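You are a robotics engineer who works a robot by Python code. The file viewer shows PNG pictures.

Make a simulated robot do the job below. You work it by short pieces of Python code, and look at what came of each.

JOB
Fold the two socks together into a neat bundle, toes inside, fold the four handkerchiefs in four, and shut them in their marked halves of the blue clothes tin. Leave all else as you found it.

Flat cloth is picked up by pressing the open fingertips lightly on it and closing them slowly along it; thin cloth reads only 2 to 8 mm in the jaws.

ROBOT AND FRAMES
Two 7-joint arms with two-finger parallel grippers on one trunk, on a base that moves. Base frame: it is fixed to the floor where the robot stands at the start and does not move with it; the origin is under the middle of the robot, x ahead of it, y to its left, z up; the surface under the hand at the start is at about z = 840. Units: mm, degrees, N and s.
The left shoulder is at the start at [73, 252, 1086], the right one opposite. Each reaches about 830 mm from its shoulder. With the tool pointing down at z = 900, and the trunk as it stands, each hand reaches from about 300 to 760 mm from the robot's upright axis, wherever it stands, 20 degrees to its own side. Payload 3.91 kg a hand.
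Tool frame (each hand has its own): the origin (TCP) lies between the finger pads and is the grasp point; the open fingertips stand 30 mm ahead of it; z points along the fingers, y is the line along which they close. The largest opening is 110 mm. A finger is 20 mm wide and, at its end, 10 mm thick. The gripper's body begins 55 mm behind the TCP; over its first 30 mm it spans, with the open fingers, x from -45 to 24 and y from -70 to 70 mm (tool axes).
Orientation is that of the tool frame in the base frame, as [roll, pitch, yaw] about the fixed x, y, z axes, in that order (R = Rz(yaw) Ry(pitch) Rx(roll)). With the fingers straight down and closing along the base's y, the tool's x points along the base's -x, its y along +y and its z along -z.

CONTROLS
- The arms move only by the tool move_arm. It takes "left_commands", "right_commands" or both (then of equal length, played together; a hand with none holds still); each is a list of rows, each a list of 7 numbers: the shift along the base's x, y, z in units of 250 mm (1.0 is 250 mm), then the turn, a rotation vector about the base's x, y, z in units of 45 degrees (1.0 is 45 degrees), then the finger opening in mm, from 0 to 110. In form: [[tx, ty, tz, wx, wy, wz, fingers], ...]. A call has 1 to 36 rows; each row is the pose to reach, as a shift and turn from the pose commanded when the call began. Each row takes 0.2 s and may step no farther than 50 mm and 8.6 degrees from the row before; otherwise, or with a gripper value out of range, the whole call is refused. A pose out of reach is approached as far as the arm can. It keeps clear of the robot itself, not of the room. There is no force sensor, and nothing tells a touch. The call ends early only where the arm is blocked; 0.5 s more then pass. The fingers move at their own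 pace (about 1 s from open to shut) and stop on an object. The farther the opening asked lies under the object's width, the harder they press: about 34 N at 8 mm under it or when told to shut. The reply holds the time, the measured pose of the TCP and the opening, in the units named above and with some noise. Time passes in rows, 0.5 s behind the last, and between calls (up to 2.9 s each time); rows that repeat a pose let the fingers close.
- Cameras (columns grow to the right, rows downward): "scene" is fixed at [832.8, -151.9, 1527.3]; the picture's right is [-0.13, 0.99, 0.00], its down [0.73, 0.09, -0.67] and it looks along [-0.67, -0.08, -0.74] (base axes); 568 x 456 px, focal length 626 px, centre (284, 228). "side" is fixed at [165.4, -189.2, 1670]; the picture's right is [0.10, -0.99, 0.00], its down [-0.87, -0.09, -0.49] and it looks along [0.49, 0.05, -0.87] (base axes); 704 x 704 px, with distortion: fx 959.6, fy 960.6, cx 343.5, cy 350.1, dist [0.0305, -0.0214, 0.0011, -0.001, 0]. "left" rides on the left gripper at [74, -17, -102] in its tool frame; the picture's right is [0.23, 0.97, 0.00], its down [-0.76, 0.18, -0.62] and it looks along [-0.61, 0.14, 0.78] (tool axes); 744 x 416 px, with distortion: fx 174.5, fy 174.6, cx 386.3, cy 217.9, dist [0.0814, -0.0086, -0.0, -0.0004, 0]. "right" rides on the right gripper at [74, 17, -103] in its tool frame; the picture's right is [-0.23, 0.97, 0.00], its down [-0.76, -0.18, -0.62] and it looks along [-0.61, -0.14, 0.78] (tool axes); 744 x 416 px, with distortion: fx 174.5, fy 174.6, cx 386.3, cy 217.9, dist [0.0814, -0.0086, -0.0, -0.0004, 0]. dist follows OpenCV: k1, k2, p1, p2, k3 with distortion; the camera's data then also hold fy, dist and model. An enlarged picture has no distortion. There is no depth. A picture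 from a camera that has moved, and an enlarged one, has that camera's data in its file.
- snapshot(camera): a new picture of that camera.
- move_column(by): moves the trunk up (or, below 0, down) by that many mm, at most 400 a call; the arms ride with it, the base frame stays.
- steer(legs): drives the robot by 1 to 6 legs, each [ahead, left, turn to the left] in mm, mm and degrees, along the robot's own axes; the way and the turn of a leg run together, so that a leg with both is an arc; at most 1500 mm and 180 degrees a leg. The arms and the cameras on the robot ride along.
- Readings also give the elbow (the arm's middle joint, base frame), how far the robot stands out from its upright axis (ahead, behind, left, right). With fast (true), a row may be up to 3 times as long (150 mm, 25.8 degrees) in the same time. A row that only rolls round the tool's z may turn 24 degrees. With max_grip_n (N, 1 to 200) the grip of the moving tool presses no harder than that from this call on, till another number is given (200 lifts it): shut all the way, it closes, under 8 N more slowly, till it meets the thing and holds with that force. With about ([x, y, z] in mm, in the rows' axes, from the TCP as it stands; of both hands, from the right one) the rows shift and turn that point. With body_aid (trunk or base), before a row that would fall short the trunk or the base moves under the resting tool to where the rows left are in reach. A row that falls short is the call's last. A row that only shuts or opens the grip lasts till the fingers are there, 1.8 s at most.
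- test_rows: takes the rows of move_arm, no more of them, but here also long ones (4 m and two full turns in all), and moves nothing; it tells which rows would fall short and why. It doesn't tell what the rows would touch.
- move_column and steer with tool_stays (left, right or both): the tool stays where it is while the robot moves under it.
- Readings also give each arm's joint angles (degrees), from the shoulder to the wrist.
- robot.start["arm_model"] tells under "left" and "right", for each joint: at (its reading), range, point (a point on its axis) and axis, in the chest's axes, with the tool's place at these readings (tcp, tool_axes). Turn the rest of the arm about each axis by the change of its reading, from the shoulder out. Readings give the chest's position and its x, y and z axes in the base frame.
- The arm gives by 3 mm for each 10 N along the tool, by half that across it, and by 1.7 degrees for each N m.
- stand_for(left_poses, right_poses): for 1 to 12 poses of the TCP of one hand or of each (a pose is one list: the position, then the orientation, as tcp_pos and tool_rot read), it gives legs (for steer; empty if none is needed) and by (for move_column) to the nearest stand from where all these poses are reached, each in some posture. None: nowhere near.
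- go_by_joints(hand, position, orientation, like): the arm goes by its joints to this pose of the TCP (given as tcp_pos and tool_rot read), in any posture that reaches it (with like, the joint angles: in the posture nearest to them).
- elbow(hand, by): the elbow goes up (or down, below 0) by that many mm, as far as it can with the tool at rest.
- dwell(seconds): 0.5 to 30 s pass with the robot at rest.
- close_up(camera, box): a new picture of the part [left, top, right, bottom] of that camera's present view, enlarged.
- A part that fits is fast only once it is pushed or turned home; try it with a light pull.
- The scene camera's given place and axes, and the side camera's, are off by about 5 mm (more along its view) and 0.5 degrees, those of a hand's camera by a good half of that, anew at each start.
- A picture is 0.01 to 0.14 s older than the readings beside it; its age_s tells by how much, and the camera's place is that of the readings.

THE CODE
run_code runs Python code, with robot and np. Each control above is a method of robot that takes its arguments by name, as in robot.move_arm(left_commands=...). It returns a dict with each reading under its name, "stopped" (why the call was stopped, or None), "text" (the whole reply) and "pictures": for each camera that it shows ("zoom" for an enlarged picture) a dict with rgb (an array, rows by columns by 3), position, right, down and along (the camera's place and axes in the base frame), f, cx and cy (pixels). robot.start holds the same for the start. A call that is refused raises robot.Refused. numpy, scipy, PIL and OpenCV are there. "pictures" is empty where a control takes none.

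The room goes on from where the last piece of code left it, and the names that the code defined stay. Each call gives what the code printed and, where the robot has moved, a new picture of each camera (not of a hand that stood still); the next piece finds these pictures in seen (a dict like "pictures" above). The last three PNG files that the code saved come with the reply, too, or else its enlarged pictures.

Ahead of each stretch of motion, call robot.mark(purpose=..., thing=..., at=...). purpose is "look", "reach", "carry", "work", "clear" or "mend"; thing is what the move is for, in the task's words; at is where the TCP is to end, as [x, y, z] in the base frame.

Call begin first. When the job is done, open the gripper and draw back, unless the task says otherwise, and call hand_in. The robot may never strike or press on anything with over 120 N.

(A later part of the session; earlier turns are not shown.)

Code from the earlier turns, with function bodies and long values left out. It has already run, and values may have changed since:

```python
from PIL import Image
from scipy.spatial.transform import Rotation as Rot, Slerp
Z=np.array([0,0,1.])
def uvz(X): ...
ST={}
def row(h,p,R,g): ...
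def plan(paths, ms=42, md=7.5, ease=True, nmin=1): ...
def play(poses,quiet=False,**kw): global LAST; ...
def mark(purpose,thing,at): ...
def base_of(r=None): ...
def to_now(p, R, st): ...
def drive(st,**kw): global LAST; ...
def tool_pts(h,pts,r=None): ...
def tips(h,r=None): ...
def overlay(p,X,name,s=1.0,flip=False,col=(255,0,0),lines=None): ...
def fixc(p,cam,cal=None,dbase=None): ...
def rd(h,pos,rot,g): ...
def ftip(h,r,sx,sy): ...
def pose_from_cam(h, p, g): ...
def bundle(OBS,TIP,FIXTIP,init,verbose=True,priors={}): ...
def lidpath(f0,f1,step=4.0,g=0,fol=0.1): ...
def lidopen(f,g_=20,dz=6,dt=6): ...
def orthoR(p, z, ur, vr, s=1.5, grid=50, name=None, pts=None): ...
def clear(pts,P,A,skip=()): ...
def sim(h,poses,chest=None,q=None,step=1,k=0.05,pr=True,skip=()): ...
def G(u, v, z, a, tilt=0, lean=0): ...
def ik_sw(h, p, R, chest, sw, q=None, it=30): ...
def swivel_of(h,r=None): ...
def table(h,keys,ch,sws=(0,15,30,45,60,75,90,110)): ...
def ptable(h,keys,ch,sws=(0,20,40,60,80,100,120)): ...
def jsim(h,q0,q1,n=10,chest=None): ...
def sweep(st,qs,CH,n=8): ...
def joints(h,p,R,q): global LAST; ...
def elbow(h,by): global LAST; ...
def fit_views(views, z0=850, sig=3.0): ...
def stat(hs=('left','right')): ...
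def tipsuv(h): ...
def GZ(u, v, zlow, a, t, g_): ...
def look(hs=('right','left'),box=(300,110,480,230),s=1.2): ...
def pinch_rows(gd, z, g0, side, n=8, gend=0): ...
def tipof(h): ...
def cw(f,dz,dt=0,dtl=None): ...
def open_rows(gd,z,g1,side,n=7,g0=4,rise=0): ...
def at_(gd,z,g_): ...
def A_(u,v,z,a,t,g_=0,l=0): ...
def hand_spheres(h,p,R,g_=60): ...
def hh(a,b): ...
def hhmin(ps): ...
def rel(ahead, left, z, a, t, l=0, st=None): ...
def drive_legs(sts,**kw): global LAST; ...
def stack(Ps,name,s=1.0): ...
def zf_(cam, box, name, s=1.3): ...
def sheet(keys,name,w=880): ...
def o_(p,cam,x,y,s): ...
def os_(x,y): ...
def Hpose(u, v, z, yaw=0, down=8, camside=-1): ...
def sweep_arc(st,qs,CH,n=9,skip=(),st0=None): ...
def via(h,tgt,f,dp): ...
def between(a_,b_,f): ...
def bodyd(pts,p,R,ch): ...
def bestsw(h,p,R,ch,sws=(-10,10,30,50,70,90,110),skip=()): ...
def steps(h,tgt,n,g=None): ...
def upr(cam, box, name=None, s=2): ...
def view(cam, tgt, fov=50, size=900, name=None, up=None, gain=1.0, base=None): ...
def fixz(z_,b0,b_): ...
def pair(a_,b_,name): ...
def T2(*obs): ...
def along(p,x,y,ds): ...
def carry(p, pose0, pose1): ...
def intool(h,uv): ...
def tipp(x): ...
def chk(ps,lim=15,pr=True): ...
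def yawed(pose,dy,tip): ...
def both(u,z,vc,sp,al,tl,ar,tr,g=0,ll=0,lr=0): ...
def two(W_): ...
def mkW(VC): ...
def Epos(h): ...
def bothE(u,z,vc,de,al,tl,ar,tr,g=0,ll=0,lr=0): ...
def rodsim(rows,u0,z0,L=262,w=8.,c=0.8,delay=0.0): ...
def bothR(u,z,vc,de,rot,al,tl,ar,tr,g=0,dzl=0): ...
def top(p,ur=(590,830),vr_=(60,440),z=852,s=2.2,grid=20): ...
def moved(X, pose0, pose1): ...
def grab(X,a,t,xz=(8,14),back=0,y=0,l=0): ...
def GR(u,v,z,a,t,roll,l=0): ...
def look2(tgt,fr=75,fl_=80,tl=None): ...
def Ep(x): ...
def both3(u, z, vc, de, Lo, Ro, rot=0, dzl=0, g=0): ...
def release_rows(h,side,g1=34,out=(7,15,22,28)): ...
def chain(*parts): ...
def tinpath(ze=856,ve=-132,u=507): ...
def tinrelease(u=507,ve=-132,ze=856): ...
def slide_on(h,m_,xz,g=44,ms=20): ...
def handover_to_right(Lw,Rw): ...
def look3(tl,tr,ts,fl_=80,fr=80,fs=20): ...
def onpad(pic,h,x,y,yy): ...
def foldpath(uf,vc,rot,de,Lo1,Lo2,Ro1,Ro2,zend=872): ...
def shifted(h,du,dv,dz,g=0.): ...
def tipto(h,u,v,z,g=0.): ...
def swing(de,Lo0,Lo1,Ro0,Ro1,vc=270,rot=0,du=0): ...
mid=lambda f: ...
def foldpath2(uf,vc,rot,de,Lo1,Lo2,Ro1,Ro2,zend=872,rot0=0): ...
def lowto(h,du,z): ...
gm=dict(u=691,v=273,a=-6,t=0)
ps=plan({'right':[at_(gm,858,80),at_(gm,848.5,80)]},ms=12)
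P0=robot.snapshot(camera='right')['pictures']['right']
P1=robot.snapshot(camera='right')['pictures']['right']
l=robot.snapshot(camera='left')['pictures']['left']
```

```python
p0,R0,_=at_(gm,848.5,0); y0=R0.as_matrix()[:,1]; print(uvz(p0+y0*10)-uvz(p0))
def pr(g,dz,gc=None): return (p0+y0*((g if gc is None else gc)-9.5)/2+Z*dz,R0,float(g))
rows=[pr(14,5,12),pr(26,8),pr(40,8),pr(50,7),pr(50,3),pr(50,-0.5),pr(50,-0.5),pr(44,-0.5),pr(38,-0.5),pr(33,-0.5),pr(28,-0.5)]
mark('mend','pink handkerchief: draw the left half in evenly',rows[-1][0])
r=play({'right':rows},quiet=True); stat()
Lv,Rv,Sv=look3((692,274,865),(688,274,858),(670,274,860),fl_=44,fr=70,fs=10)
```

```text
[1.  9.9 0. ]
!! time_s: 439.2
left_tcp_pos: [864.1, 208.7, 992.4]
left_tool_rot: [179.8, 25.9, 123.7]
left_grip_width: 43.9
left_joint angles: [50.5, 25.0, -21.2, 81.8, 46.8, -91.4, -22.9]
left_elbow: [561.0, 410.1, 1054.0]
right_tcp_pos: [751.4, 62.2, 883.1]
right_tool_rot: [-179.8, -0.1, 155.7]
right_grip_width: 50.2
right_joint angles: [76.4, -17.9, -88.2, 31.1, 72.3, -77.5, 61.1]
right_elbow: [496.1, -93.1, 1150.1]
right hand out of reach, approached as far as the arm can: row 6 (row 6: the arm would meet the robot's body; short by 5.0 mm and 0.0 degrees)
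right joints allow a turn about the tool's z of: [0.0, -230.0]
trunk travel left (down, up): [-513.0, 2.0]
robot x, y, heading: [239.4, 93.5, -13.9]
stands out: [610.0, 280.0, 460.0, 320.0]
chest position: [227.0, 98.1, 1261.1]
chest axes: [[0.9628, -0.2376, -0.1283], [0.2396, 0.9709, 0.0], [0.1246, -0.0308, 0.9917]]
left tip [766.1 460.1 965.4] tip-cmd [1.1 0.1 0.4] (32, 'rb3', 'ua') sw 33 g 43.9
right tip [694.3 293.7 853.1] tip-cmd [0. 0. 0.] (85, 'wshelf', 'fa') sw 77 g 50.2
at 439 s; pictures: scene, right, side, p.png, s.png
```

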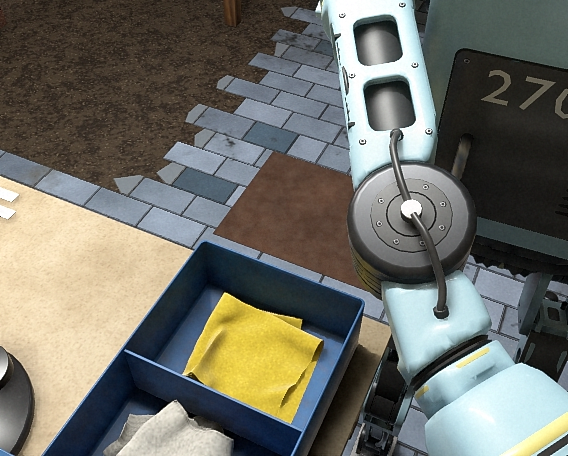

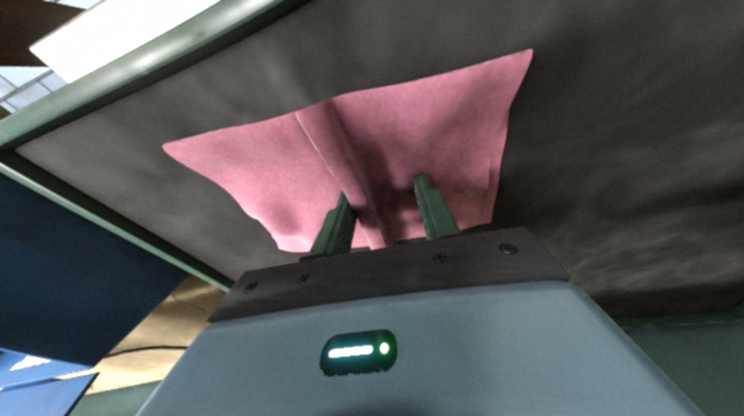

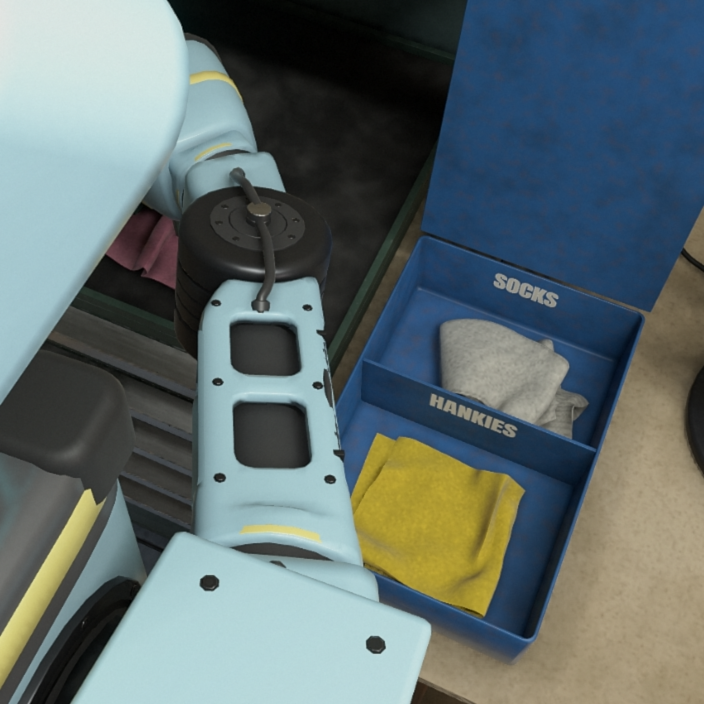

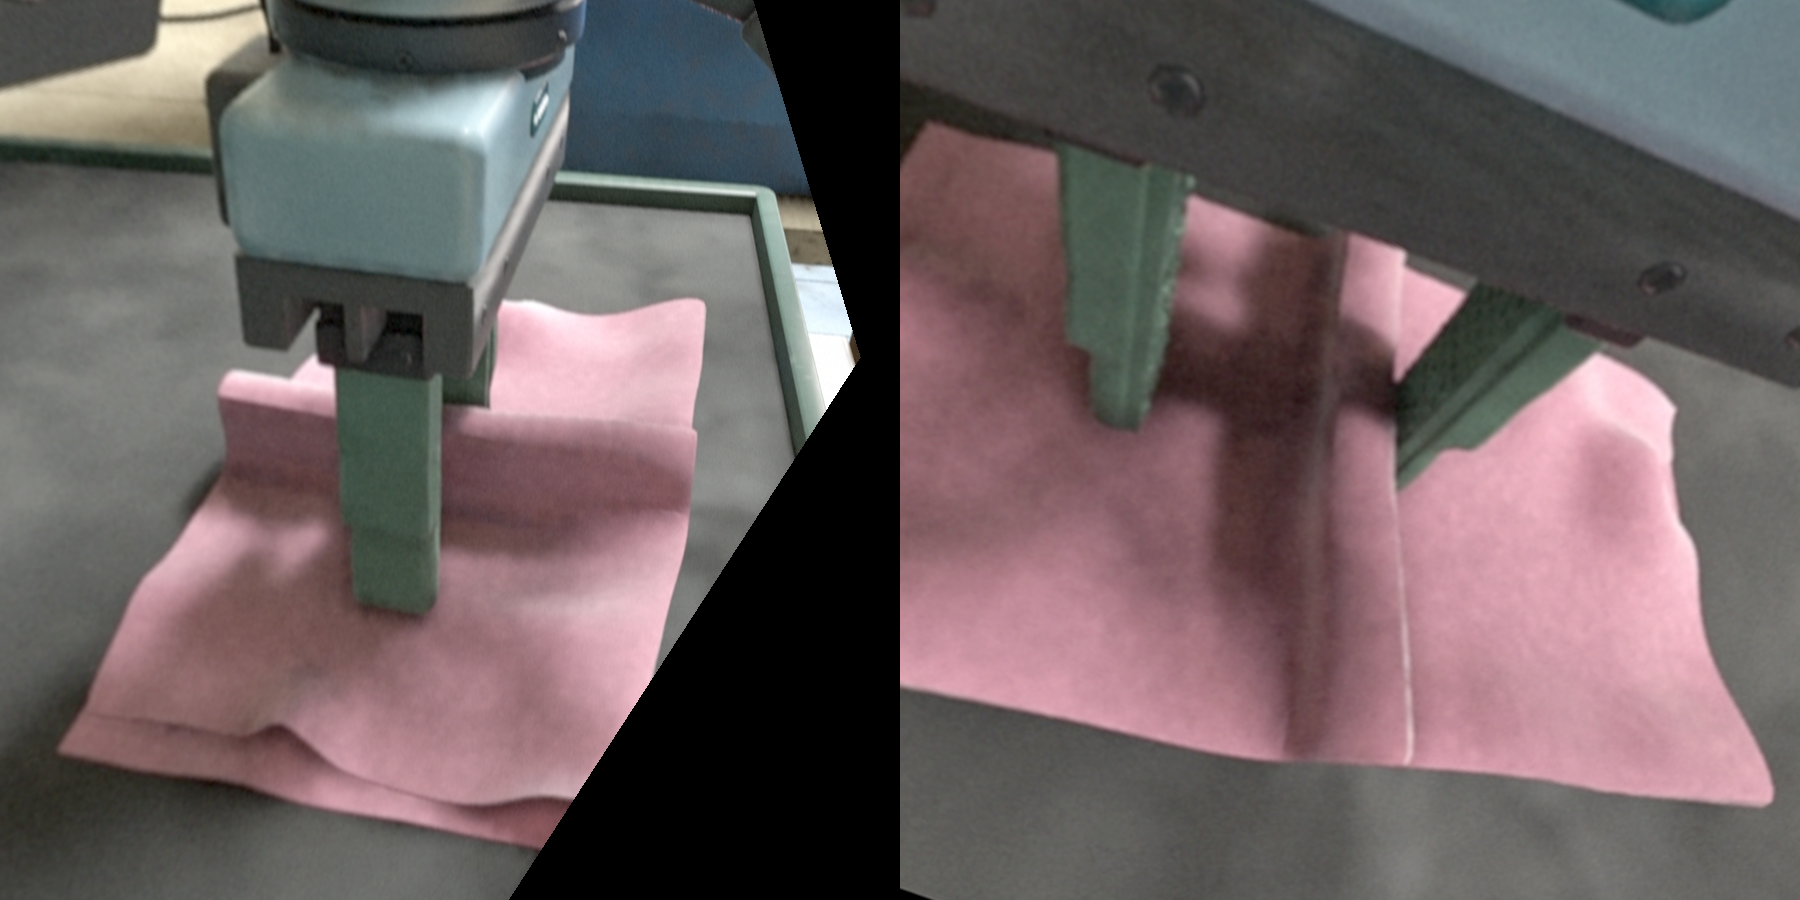

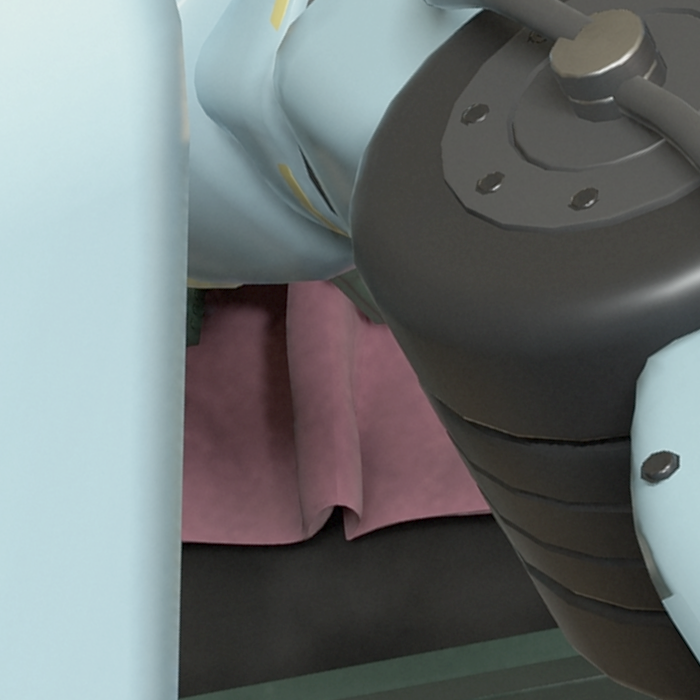

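```python
gm=dict(u=691,v=273,a=-6,t=6)
p0,R0,_=at_(gm,848.5,0); y0=R0.as_matrix()[:,1]
rows=[pr(50,5),pr(50,2),pr(50,-0.5),pr(50,-0.5),pr(44,-0.5),pr(38,-0.5),pr(33,-0.5),pr(28,-0.5)]
t=robot.test_rows(right_commands=[row('right',*x) for x in rows]); print(t['text'])
```

```text
every row is in reach
at 439 s; pictures: scene, side
```

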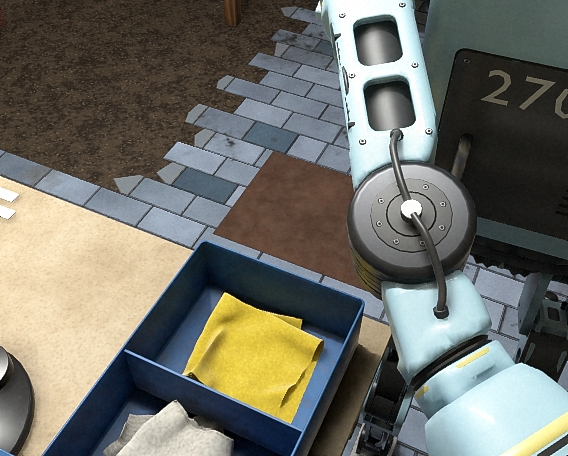

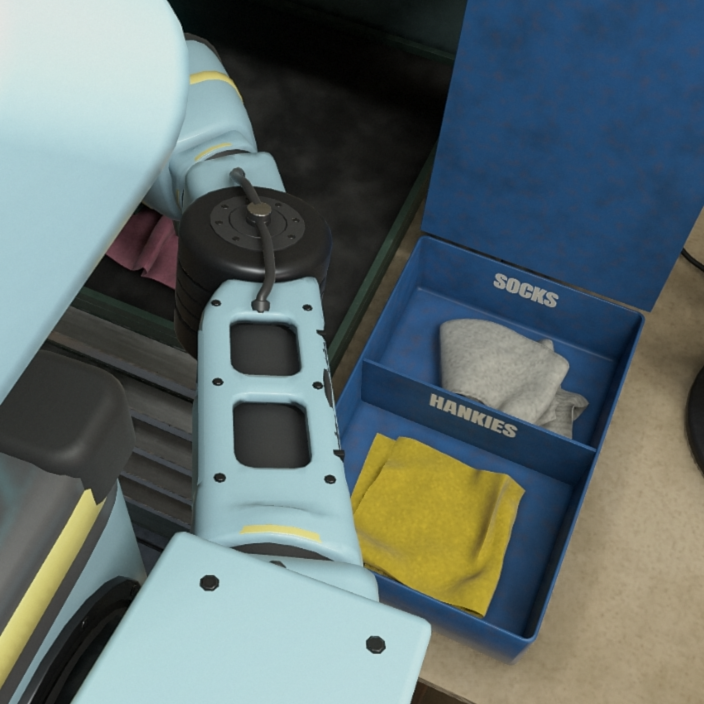

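```python
r=play({'right':rows},quiet=True); stat()
Lv,Rv,Sv=look3((692,274,865),(688,274,858),(670,274,860),fl_=44,fr=70,fs=10)
```

```text
Traceback (most recent call last):
  File "code325", line 1, in <module>
    r=play({'right':rows},quiet=True); stat()
  File "code13", line 36, in play
    r=robot.move_arm(**{h+'_commands':[row(h,*x) for x in poses[h][i:i+m]] for h in hs},**kw); LAST=r
Refused: row 1 steps farther than a row can; nothing moved
at 439 s; pictures: scene, side
```

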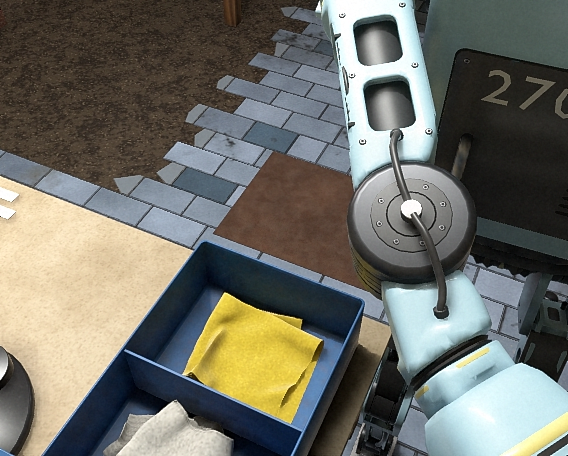

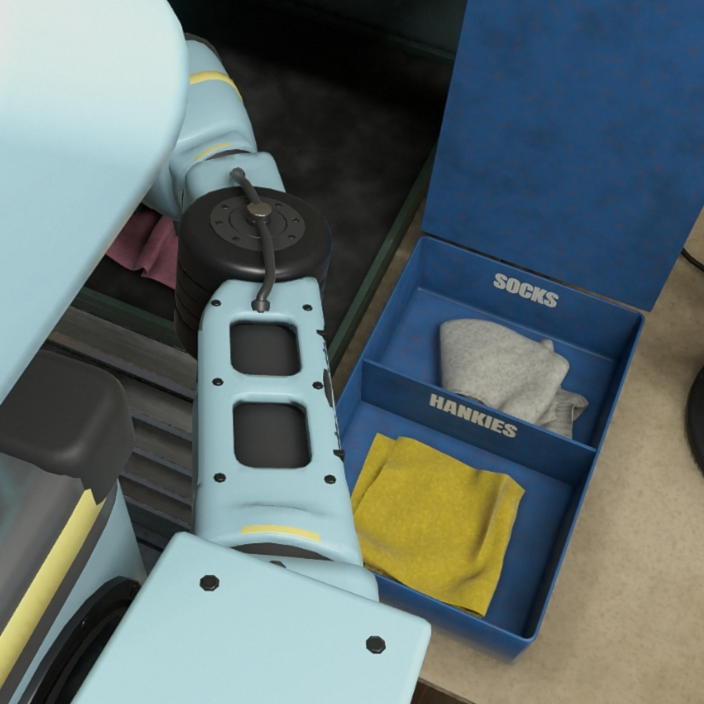

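```python
print(np.round(row('right',*rows[0]),3))
print(np.degrees((rows[0][1]*ST['right'][1].inv()).magnitude()), rows[0][0]-ST['right'][0])
```

```text
[ 0.  -0.   0.  -0.1 -0.1 -0.5 50. ]
24.839739969353303 [ 3.4 -2.9  1.3]
at 439 s; pictures: none, as the robot has not moved
```

```python
import types
used={}
for n_,f_ in list(globals().items()):
    if isinstance(f_,types.FunctionType):
        names=set(f_.__code__.co_names)
        for c_ in f_.__code__.co_consts:
            if isinstance(c_,types.CodeType): names|=set(c_.co_names)
        for x_ in names:
            if x_ in globals() and not isinstance(globals()[x_],(types.FunctionType,types.ModuleType)): used.setdefault(x_,[]).append(n_)
for k_,v_ in sorted(used.items()): print(k_,v_[:6])
```

```text
AM ['fk', 'ik']
BETA ['lidpath', 'lidopen']
BOX ['clear']
CAL ['fixc', 'bundle', 'view']
HB ['lidpt']
HINGE ['lidpt']
LAST ['play', 'standfor', 'f', 'base_of', 'sim', 'drive']
Lo0 ['mid']
Lo2 ['mid']
MM ['fkj', 'ik2', 'ik_sw', 'ptable', 'bestsw']
P3 ['pose_from_cam']
R0 ['Rdown', 'pr']
R3 ['pose_from_cam']
Ro0 ['mid']
Ro2 ['mid']
Rot ['Rrpy', 'Rz', 'Rax', 'fk', 'ik', 'plan']
ST ['sync', 'row', 'test', 'show', 'plan', 'play']
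T ['fk', 'chest_of', 'ik', 'ik2', 'fixc', 'pose_from_cam']
TT ['tinpath', 'tinrelease']
U ['W', 'uvz', 'lidpose', 'lidopen', 'orthoR', 'Hpose']
V ['W', 'uvz', 'lidpose', 'orthoR', 'Hpose']
Z ['W', 'Rz', 'pr', 'lidopen', 'orthoR', 'swivel_of']
cands ['sheet']
p0 ['pr']
robot ['zoom', 'test', 'play', 'tst', 'mark', 'standfor']
sq ['os_']
tL0 ['cw']
tL1 ['cw']
tR0 ['cw']
tR1 ['cw']
x ['ik', 'bundle', 'fit_views']
y0 ['pr']
at 439 s; pictures: none, as the robot has not moved
```

```python
R0=Rot.from_matrix(np.diag([-1.,1,-1]))
del pr
def prow(gd,z,g,gref=9.5,side=1,gc=None):
    p_,R_,_=at_(gd,z,g); return (p_+R_.as_matrix()[:,1]*side*((g if gc is None else gc)-gref)/2,R_,float(g))
rows=[prow(gm,z_,g_) for z_,g_ in ((853.5,50),(850.5,50),(848,50),(848,50),(848,44),(848,38),(848,33),(848,28))]
print(np.round(row('right',*rows[0]),2), np.degrees((rows[0][1]*ST['right'][1].inv()).magnitude()))
t_=robot.test_rows(right_commands=[row('right',*x_) for x_ in rows]); print(t_['text'])
if 'every row' in t_['text']:
    r=play({'right':rows},quiet=True); stat()
    Lv,Rv,Sv=look3((692,274,865),(688,274,858),(670,274,860),fl_=44,fr=70,fs=10)
```

```text
[-0.   0.   0.  -0.1 -0.1  0.  50. ] 6.104261814815782
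every row is in reach
left tip [765.6 460.2 965.1] tip-cmd [0.6 0.2 0.1] (32, 'rpost', 'ua') sw 33 g 43.9
right tip [691.8 282.9 852.2] tip-cmd [-0.2  0.7  3.1] (106, 'cab', 'hand') sw 79 g 27.7
at 441 s; pictures: scene, right, side, p.png, s.png
```

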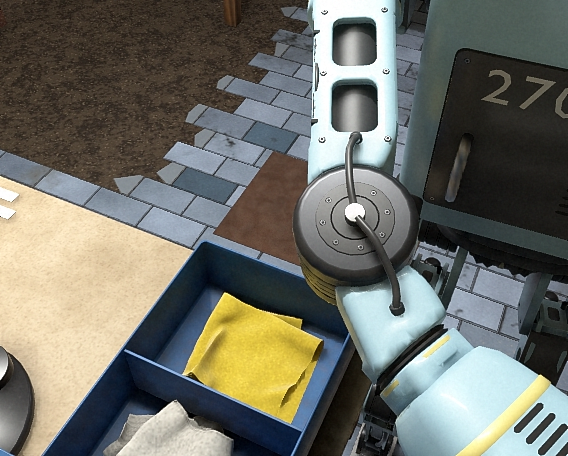

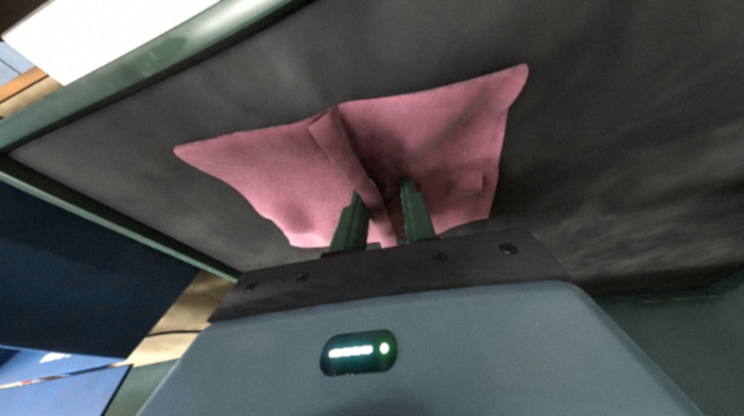

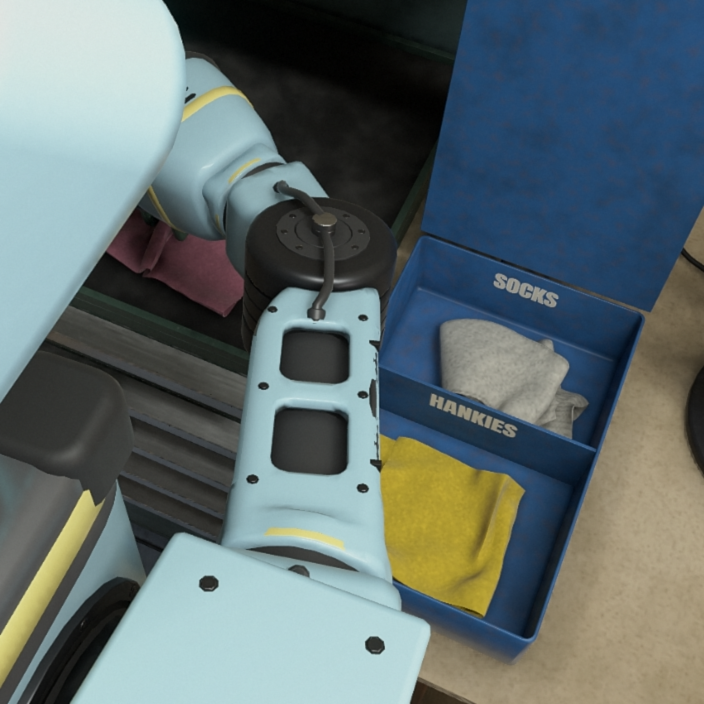

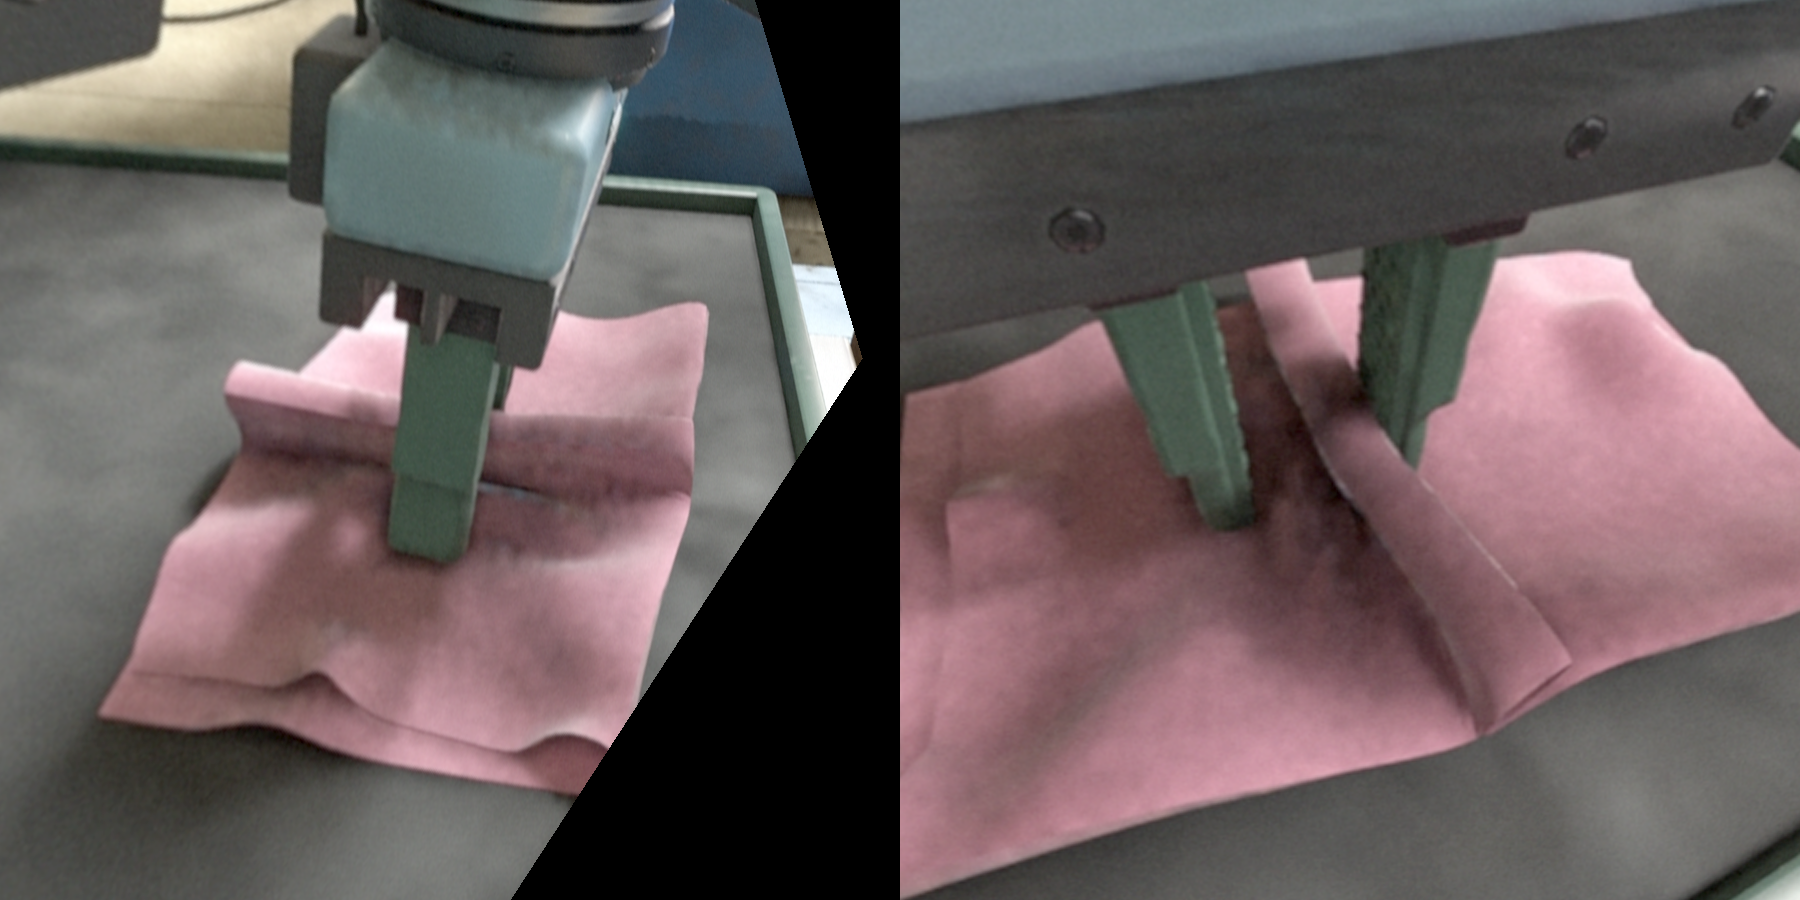

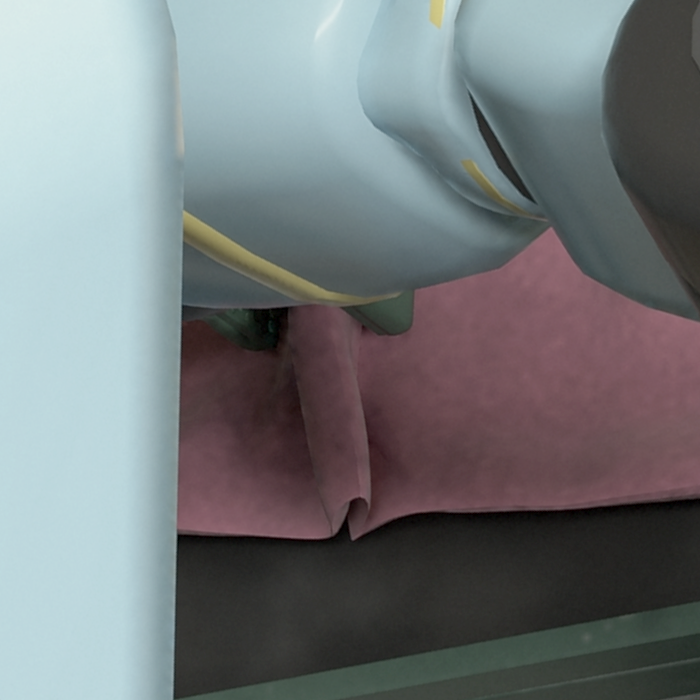

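```python
def cpos(v,z,g,gd=None):
    gd=dict(gm if gd is None else gd); gd['u']+= (v-gd['v'])*np.tan(np.radians(-gd['a'])); gd['v']=v; return at_(gd,z,float(g))
rows=[cpos(282.2-5*f_,848.5,28+54*f_) for f_ in np.linspace(0,1,7)[1:]]+[cpos(277.2,856,82),cpos(276,868,76)]
mark('mend','pink handkerchief: smooth the ridge out',rows[-1][0])
t_=robot.test_rows(right_commands=[row('right',*x_) for x_ in rows]); print(t_['text'])
if 'every row' in t_['text']:
    r=play({'right':rows},quiet=True); stat()
    Lv,Rv,Sv=look3((692,274,865),(688,274,858),(670,274,860),fl_=50,fr=90,fs=12)
    P1=robot.snapshot(camera='right')['pictures']['right']; l=robot.snapshot(camera='left')['pictures']['left']; s=robot.snapshot(camera='side')['pictures']['side']
    Image.fromarray(np.hstack([top(p,(570,810),(100,440),853,1.9) for p in (l,s,P1)])).save('t.png')
```

```text
every row is in reach
left tip [766.1 460.1 965.4] tip-cmd [1.1 0.1 0.4] (31, 'rpost', 'ua') sw 33 g 43.9
right tip [690.9 275.  868.8] tip-cmd [-0.4 -1.  -0.3] (99, 'wshelf', 'fa') sw 81 g 75.7
at 450 s; pictures: scene, right, side, p.png, s.png, t.png
```

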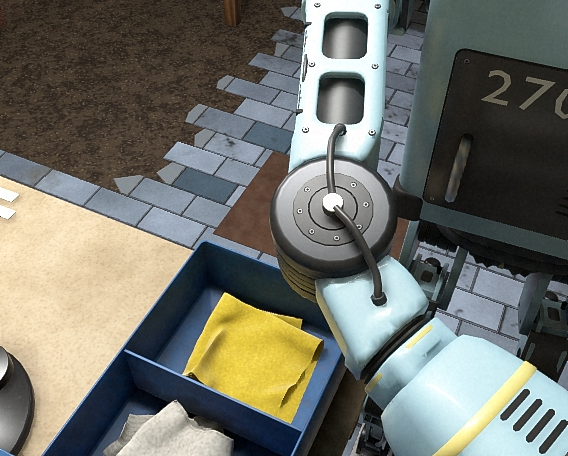

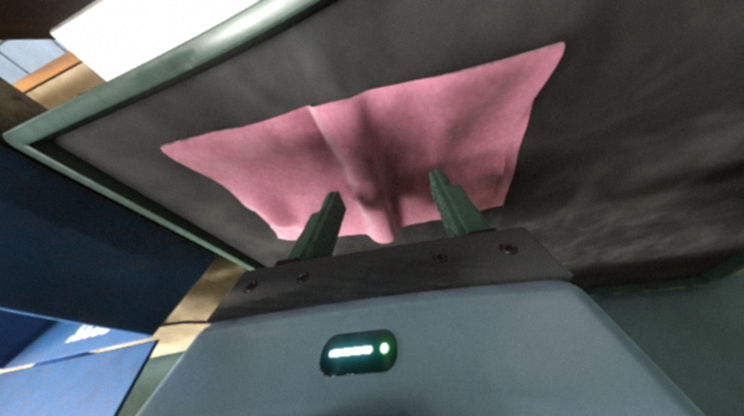

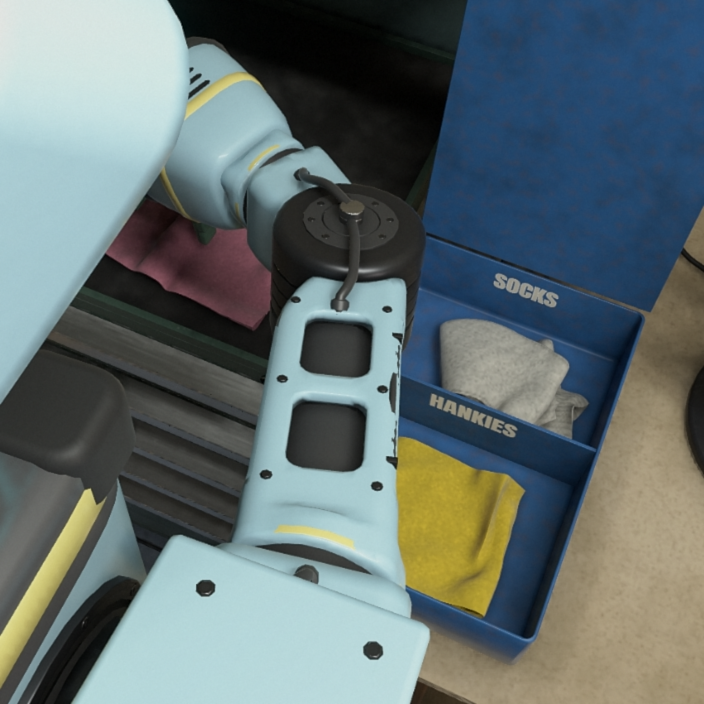

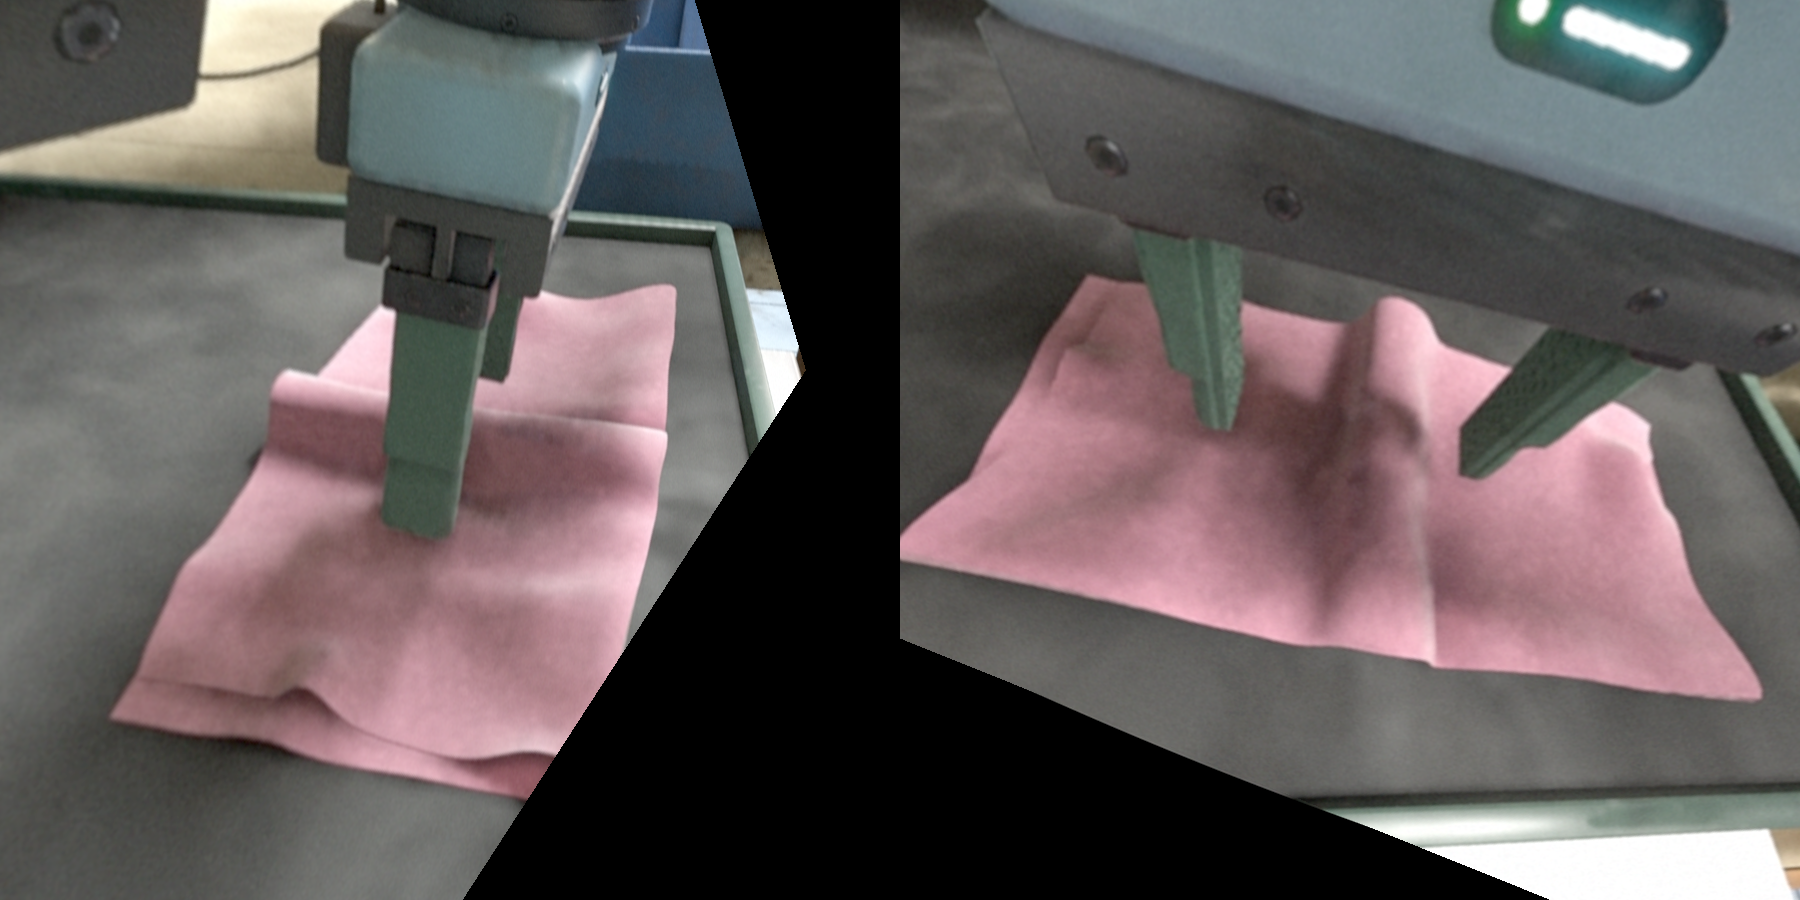

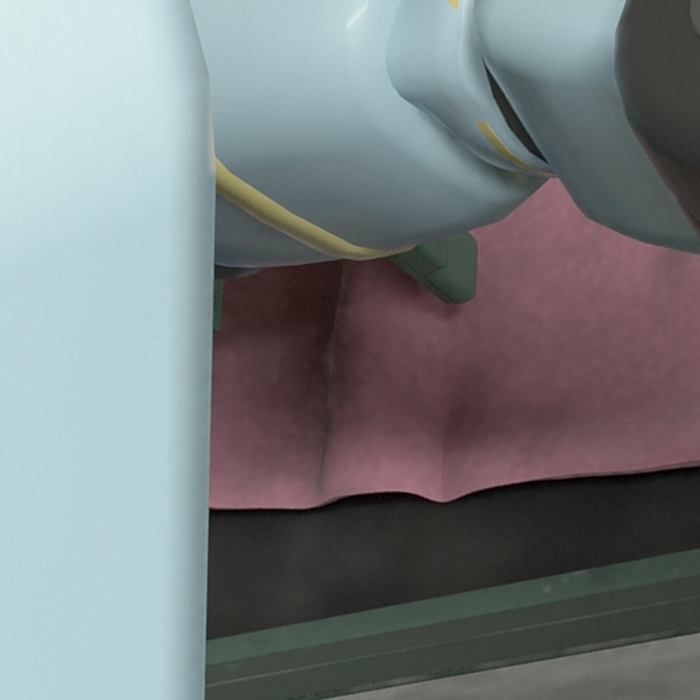

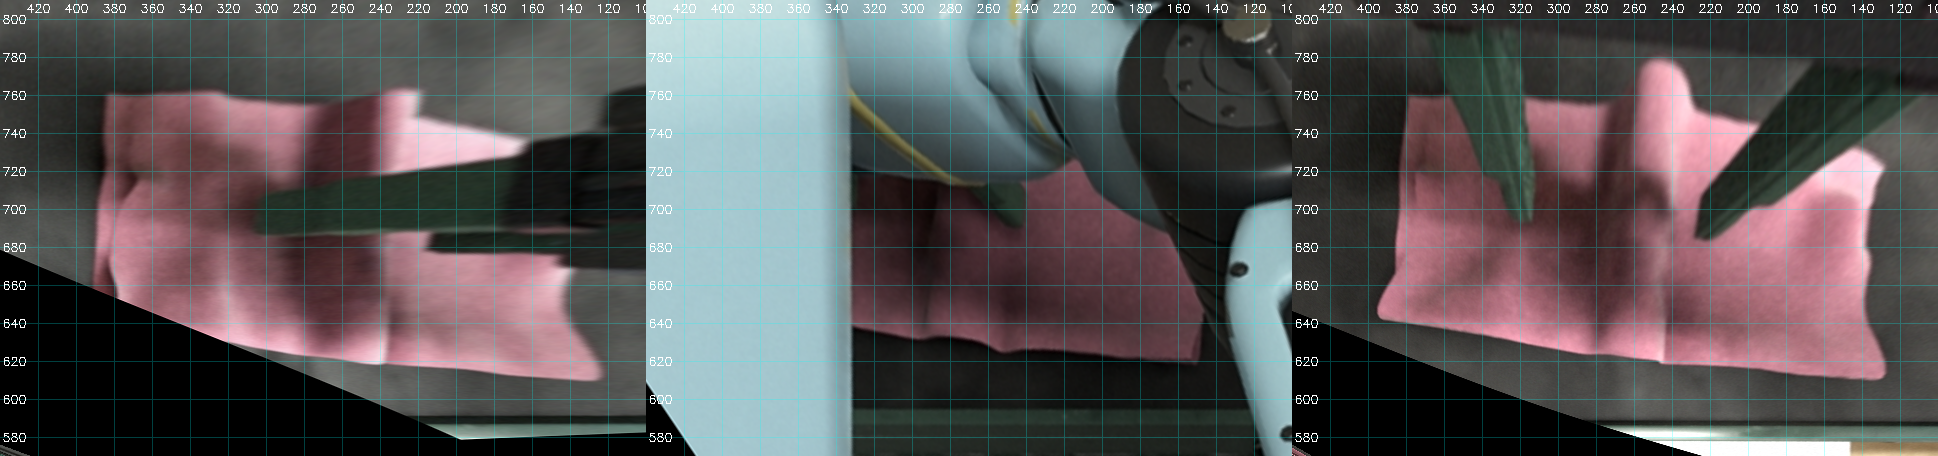

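```python
gm=dict(u=690,v=265,a=-6,t=3)
rows=[at_(gm,876,56),at_(gm,877,38),at_(gm,874,30),at_(gm,866,30),at_(gm,858,30),at_(gm,852,30),at_(gm,848.5,30),at_(gm,848.5,30)]+pinch_rows(gm,848.5,30,0,n=4)
mark('work','pink handkerchief: pinch the centre line',rows[-1][0])
t_=robot.test_rows(right_commands=[row('right',*x_) for x_ in rows]); print(t_['text'])
if 'every row' in t_['text']:
    r=play({'right':rows},quiet=True); stat()
    Lv,Rv,Sv=look3((692,274,865),(688,266,858),(670,270,860),fl_=50,fr=80,fs=12)
    P1=robot.snapshot(camera='right')['pictures']['right']; l=robot.snapshot(camera='left')['pictures']['left']; s=robot.snapshot(camera='side')['pictures']['side']
    Image.fromarray(np.hstack([top(p,(570,810),(100,440),853,1.9) for p in (l,s,P1)])).save('t.png')
```

```text
every row is in reach
left tip [765.6 460.1 965.3] tip-cmd [0.6 0.1 0.3] (32, 'rb3', 'ua') sw 33 g 43.9
right tip [689.6 264.6 851.4] tip-cmd [-0.4 -0.4  2.4] (100, 'wshelf', 'fa') sw 80 g 9.5
at 454 s; pictures: scene, right, side, p.png, s.png, t.png
```

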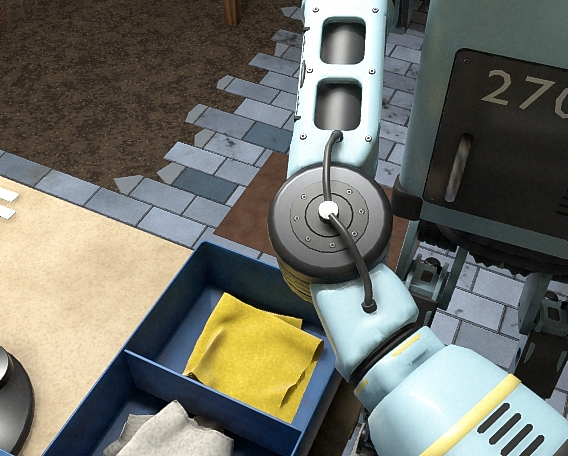

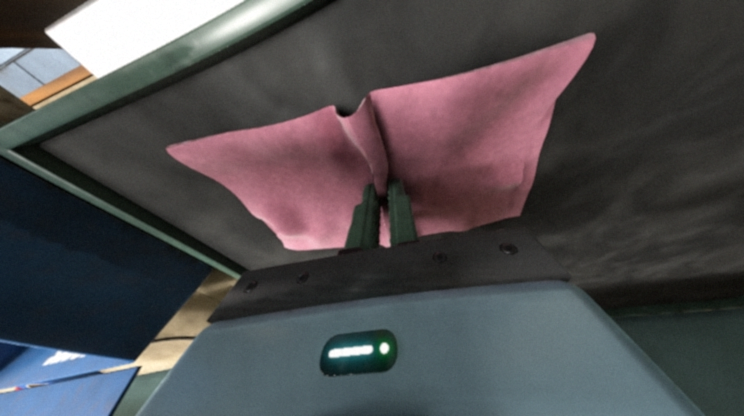

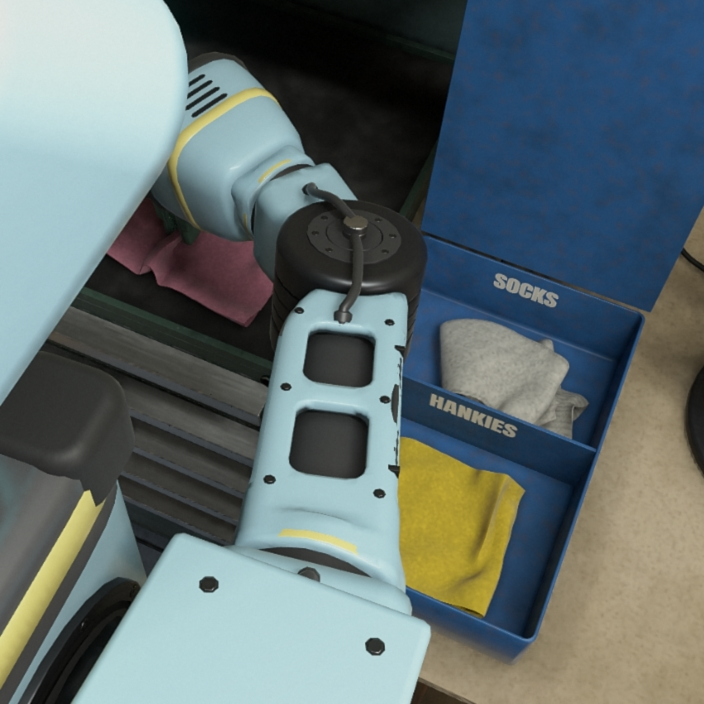

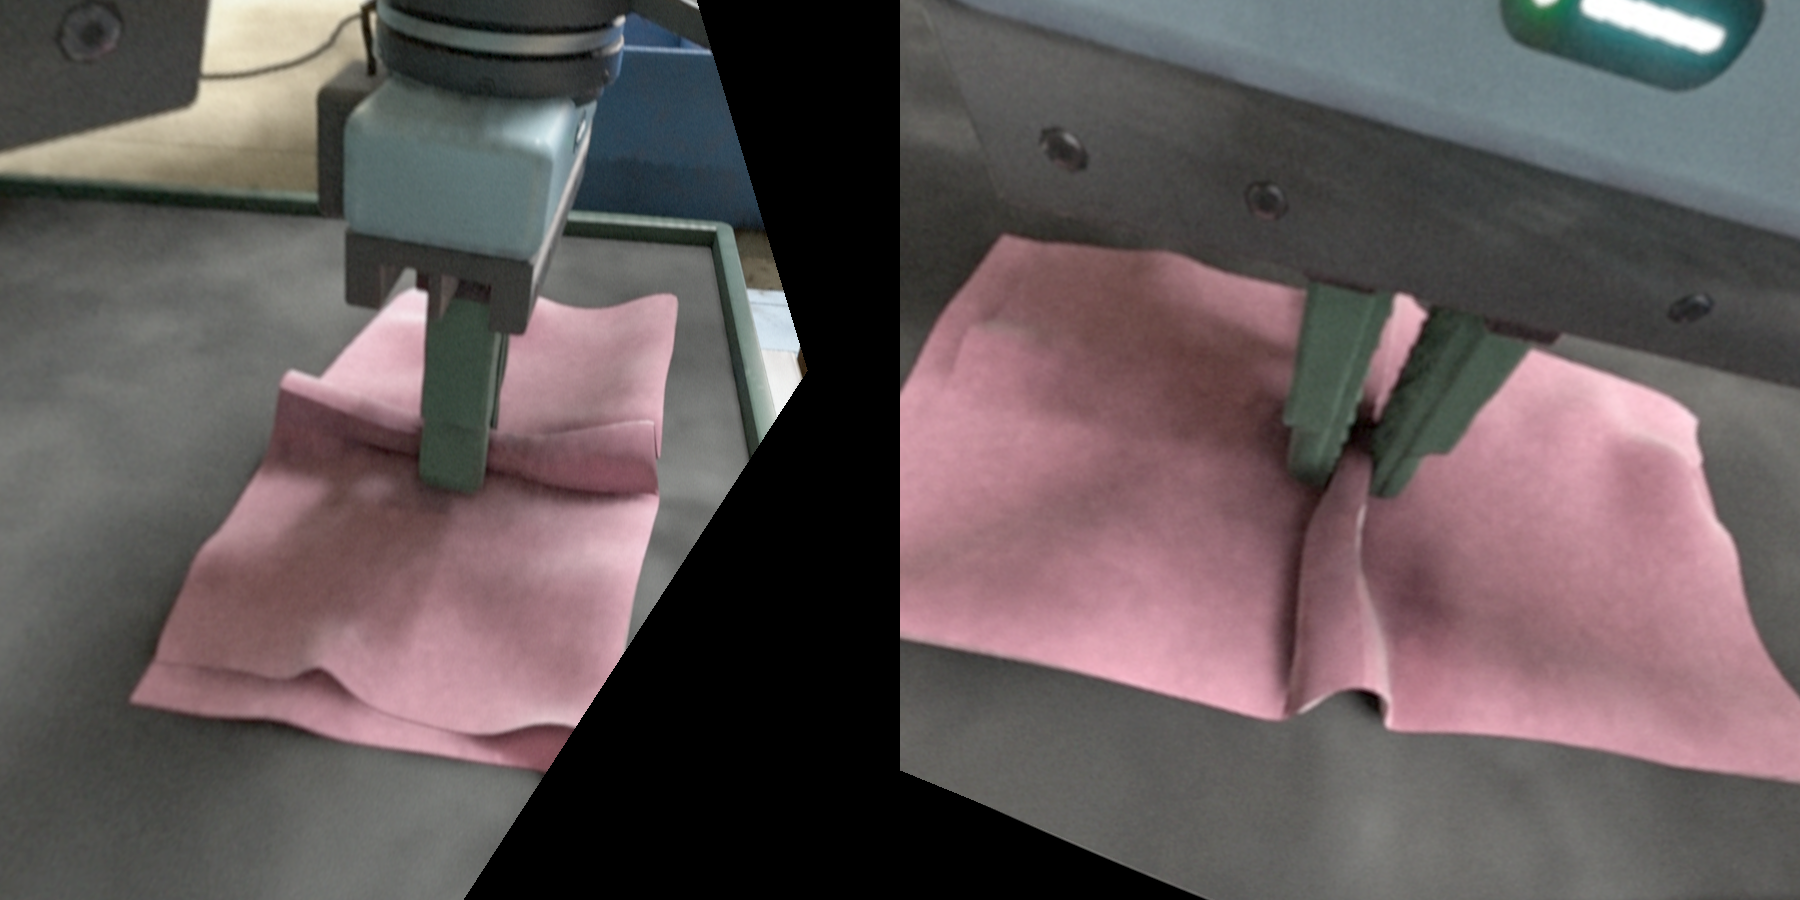

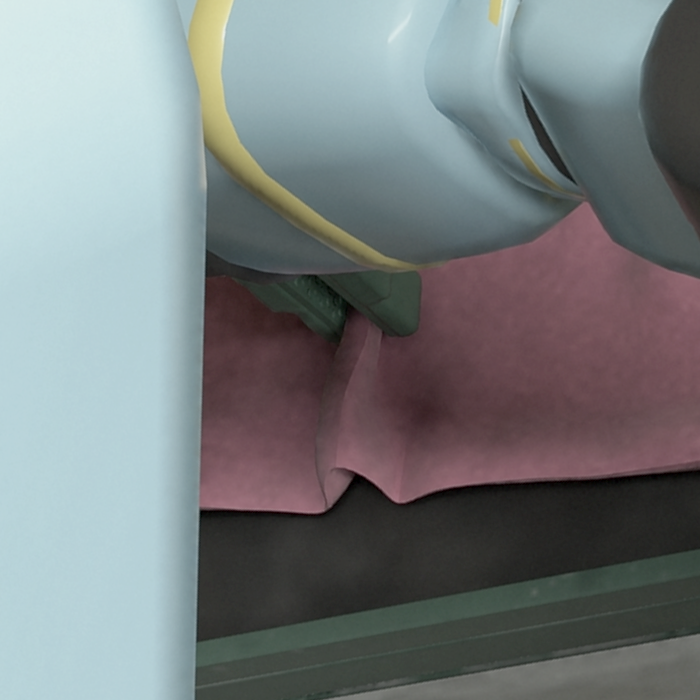

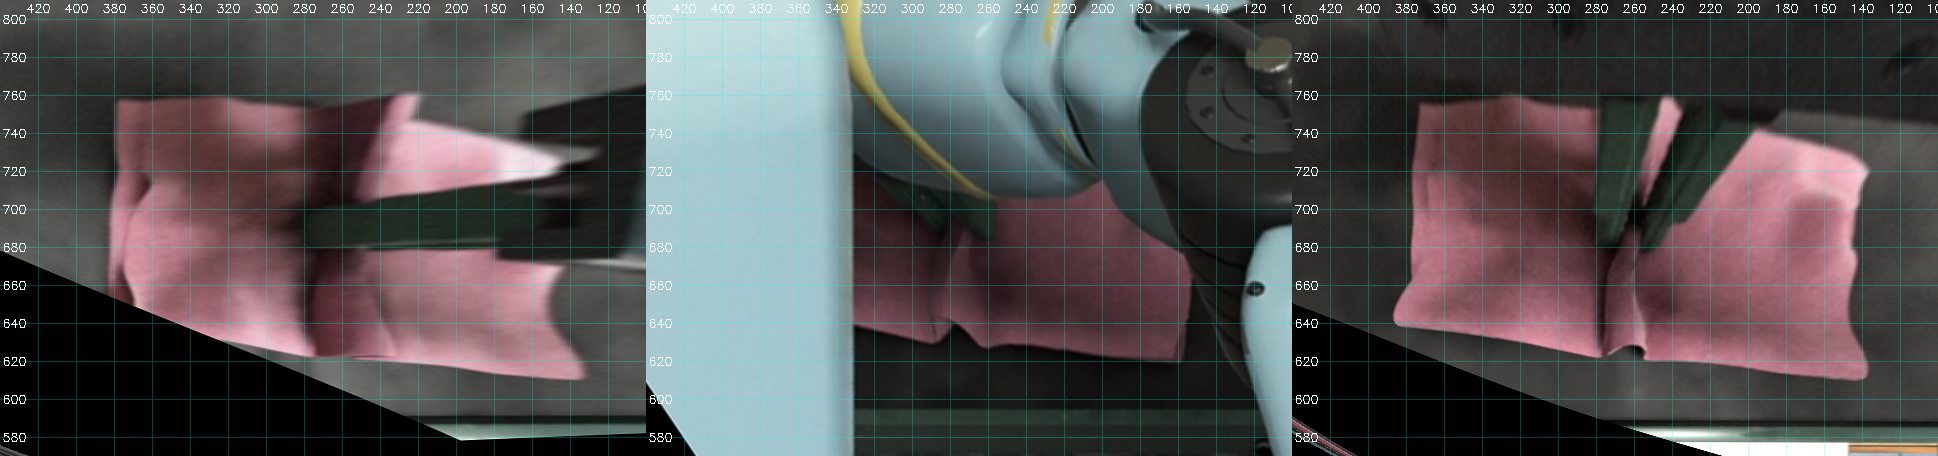

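```python
rows=[at_(gm,851,0),at_(gm,853,0),at_(gm,855.5,0)]
r=play({'right':rows},quiet=True); stat()
Lv,Rv,Sv=look3((690,265,865),(688,266,858),(670,270,860),fl_=36,fr=44,fs=10)
```

```text
left tip [766.3 460.2 965.8] tip-cmd [1.3 0.2 0.8] (32, 'rb3', 'ua') sw 33 g 43.9
right tip [689.8 264.6 856.2] tip-cmd [-0.2 -0.4  0.1] (98, 'wshelf', 'fa') sw 80 g 9.5
at 455 s; pictures: scene, right, side, p.png, s.png
```

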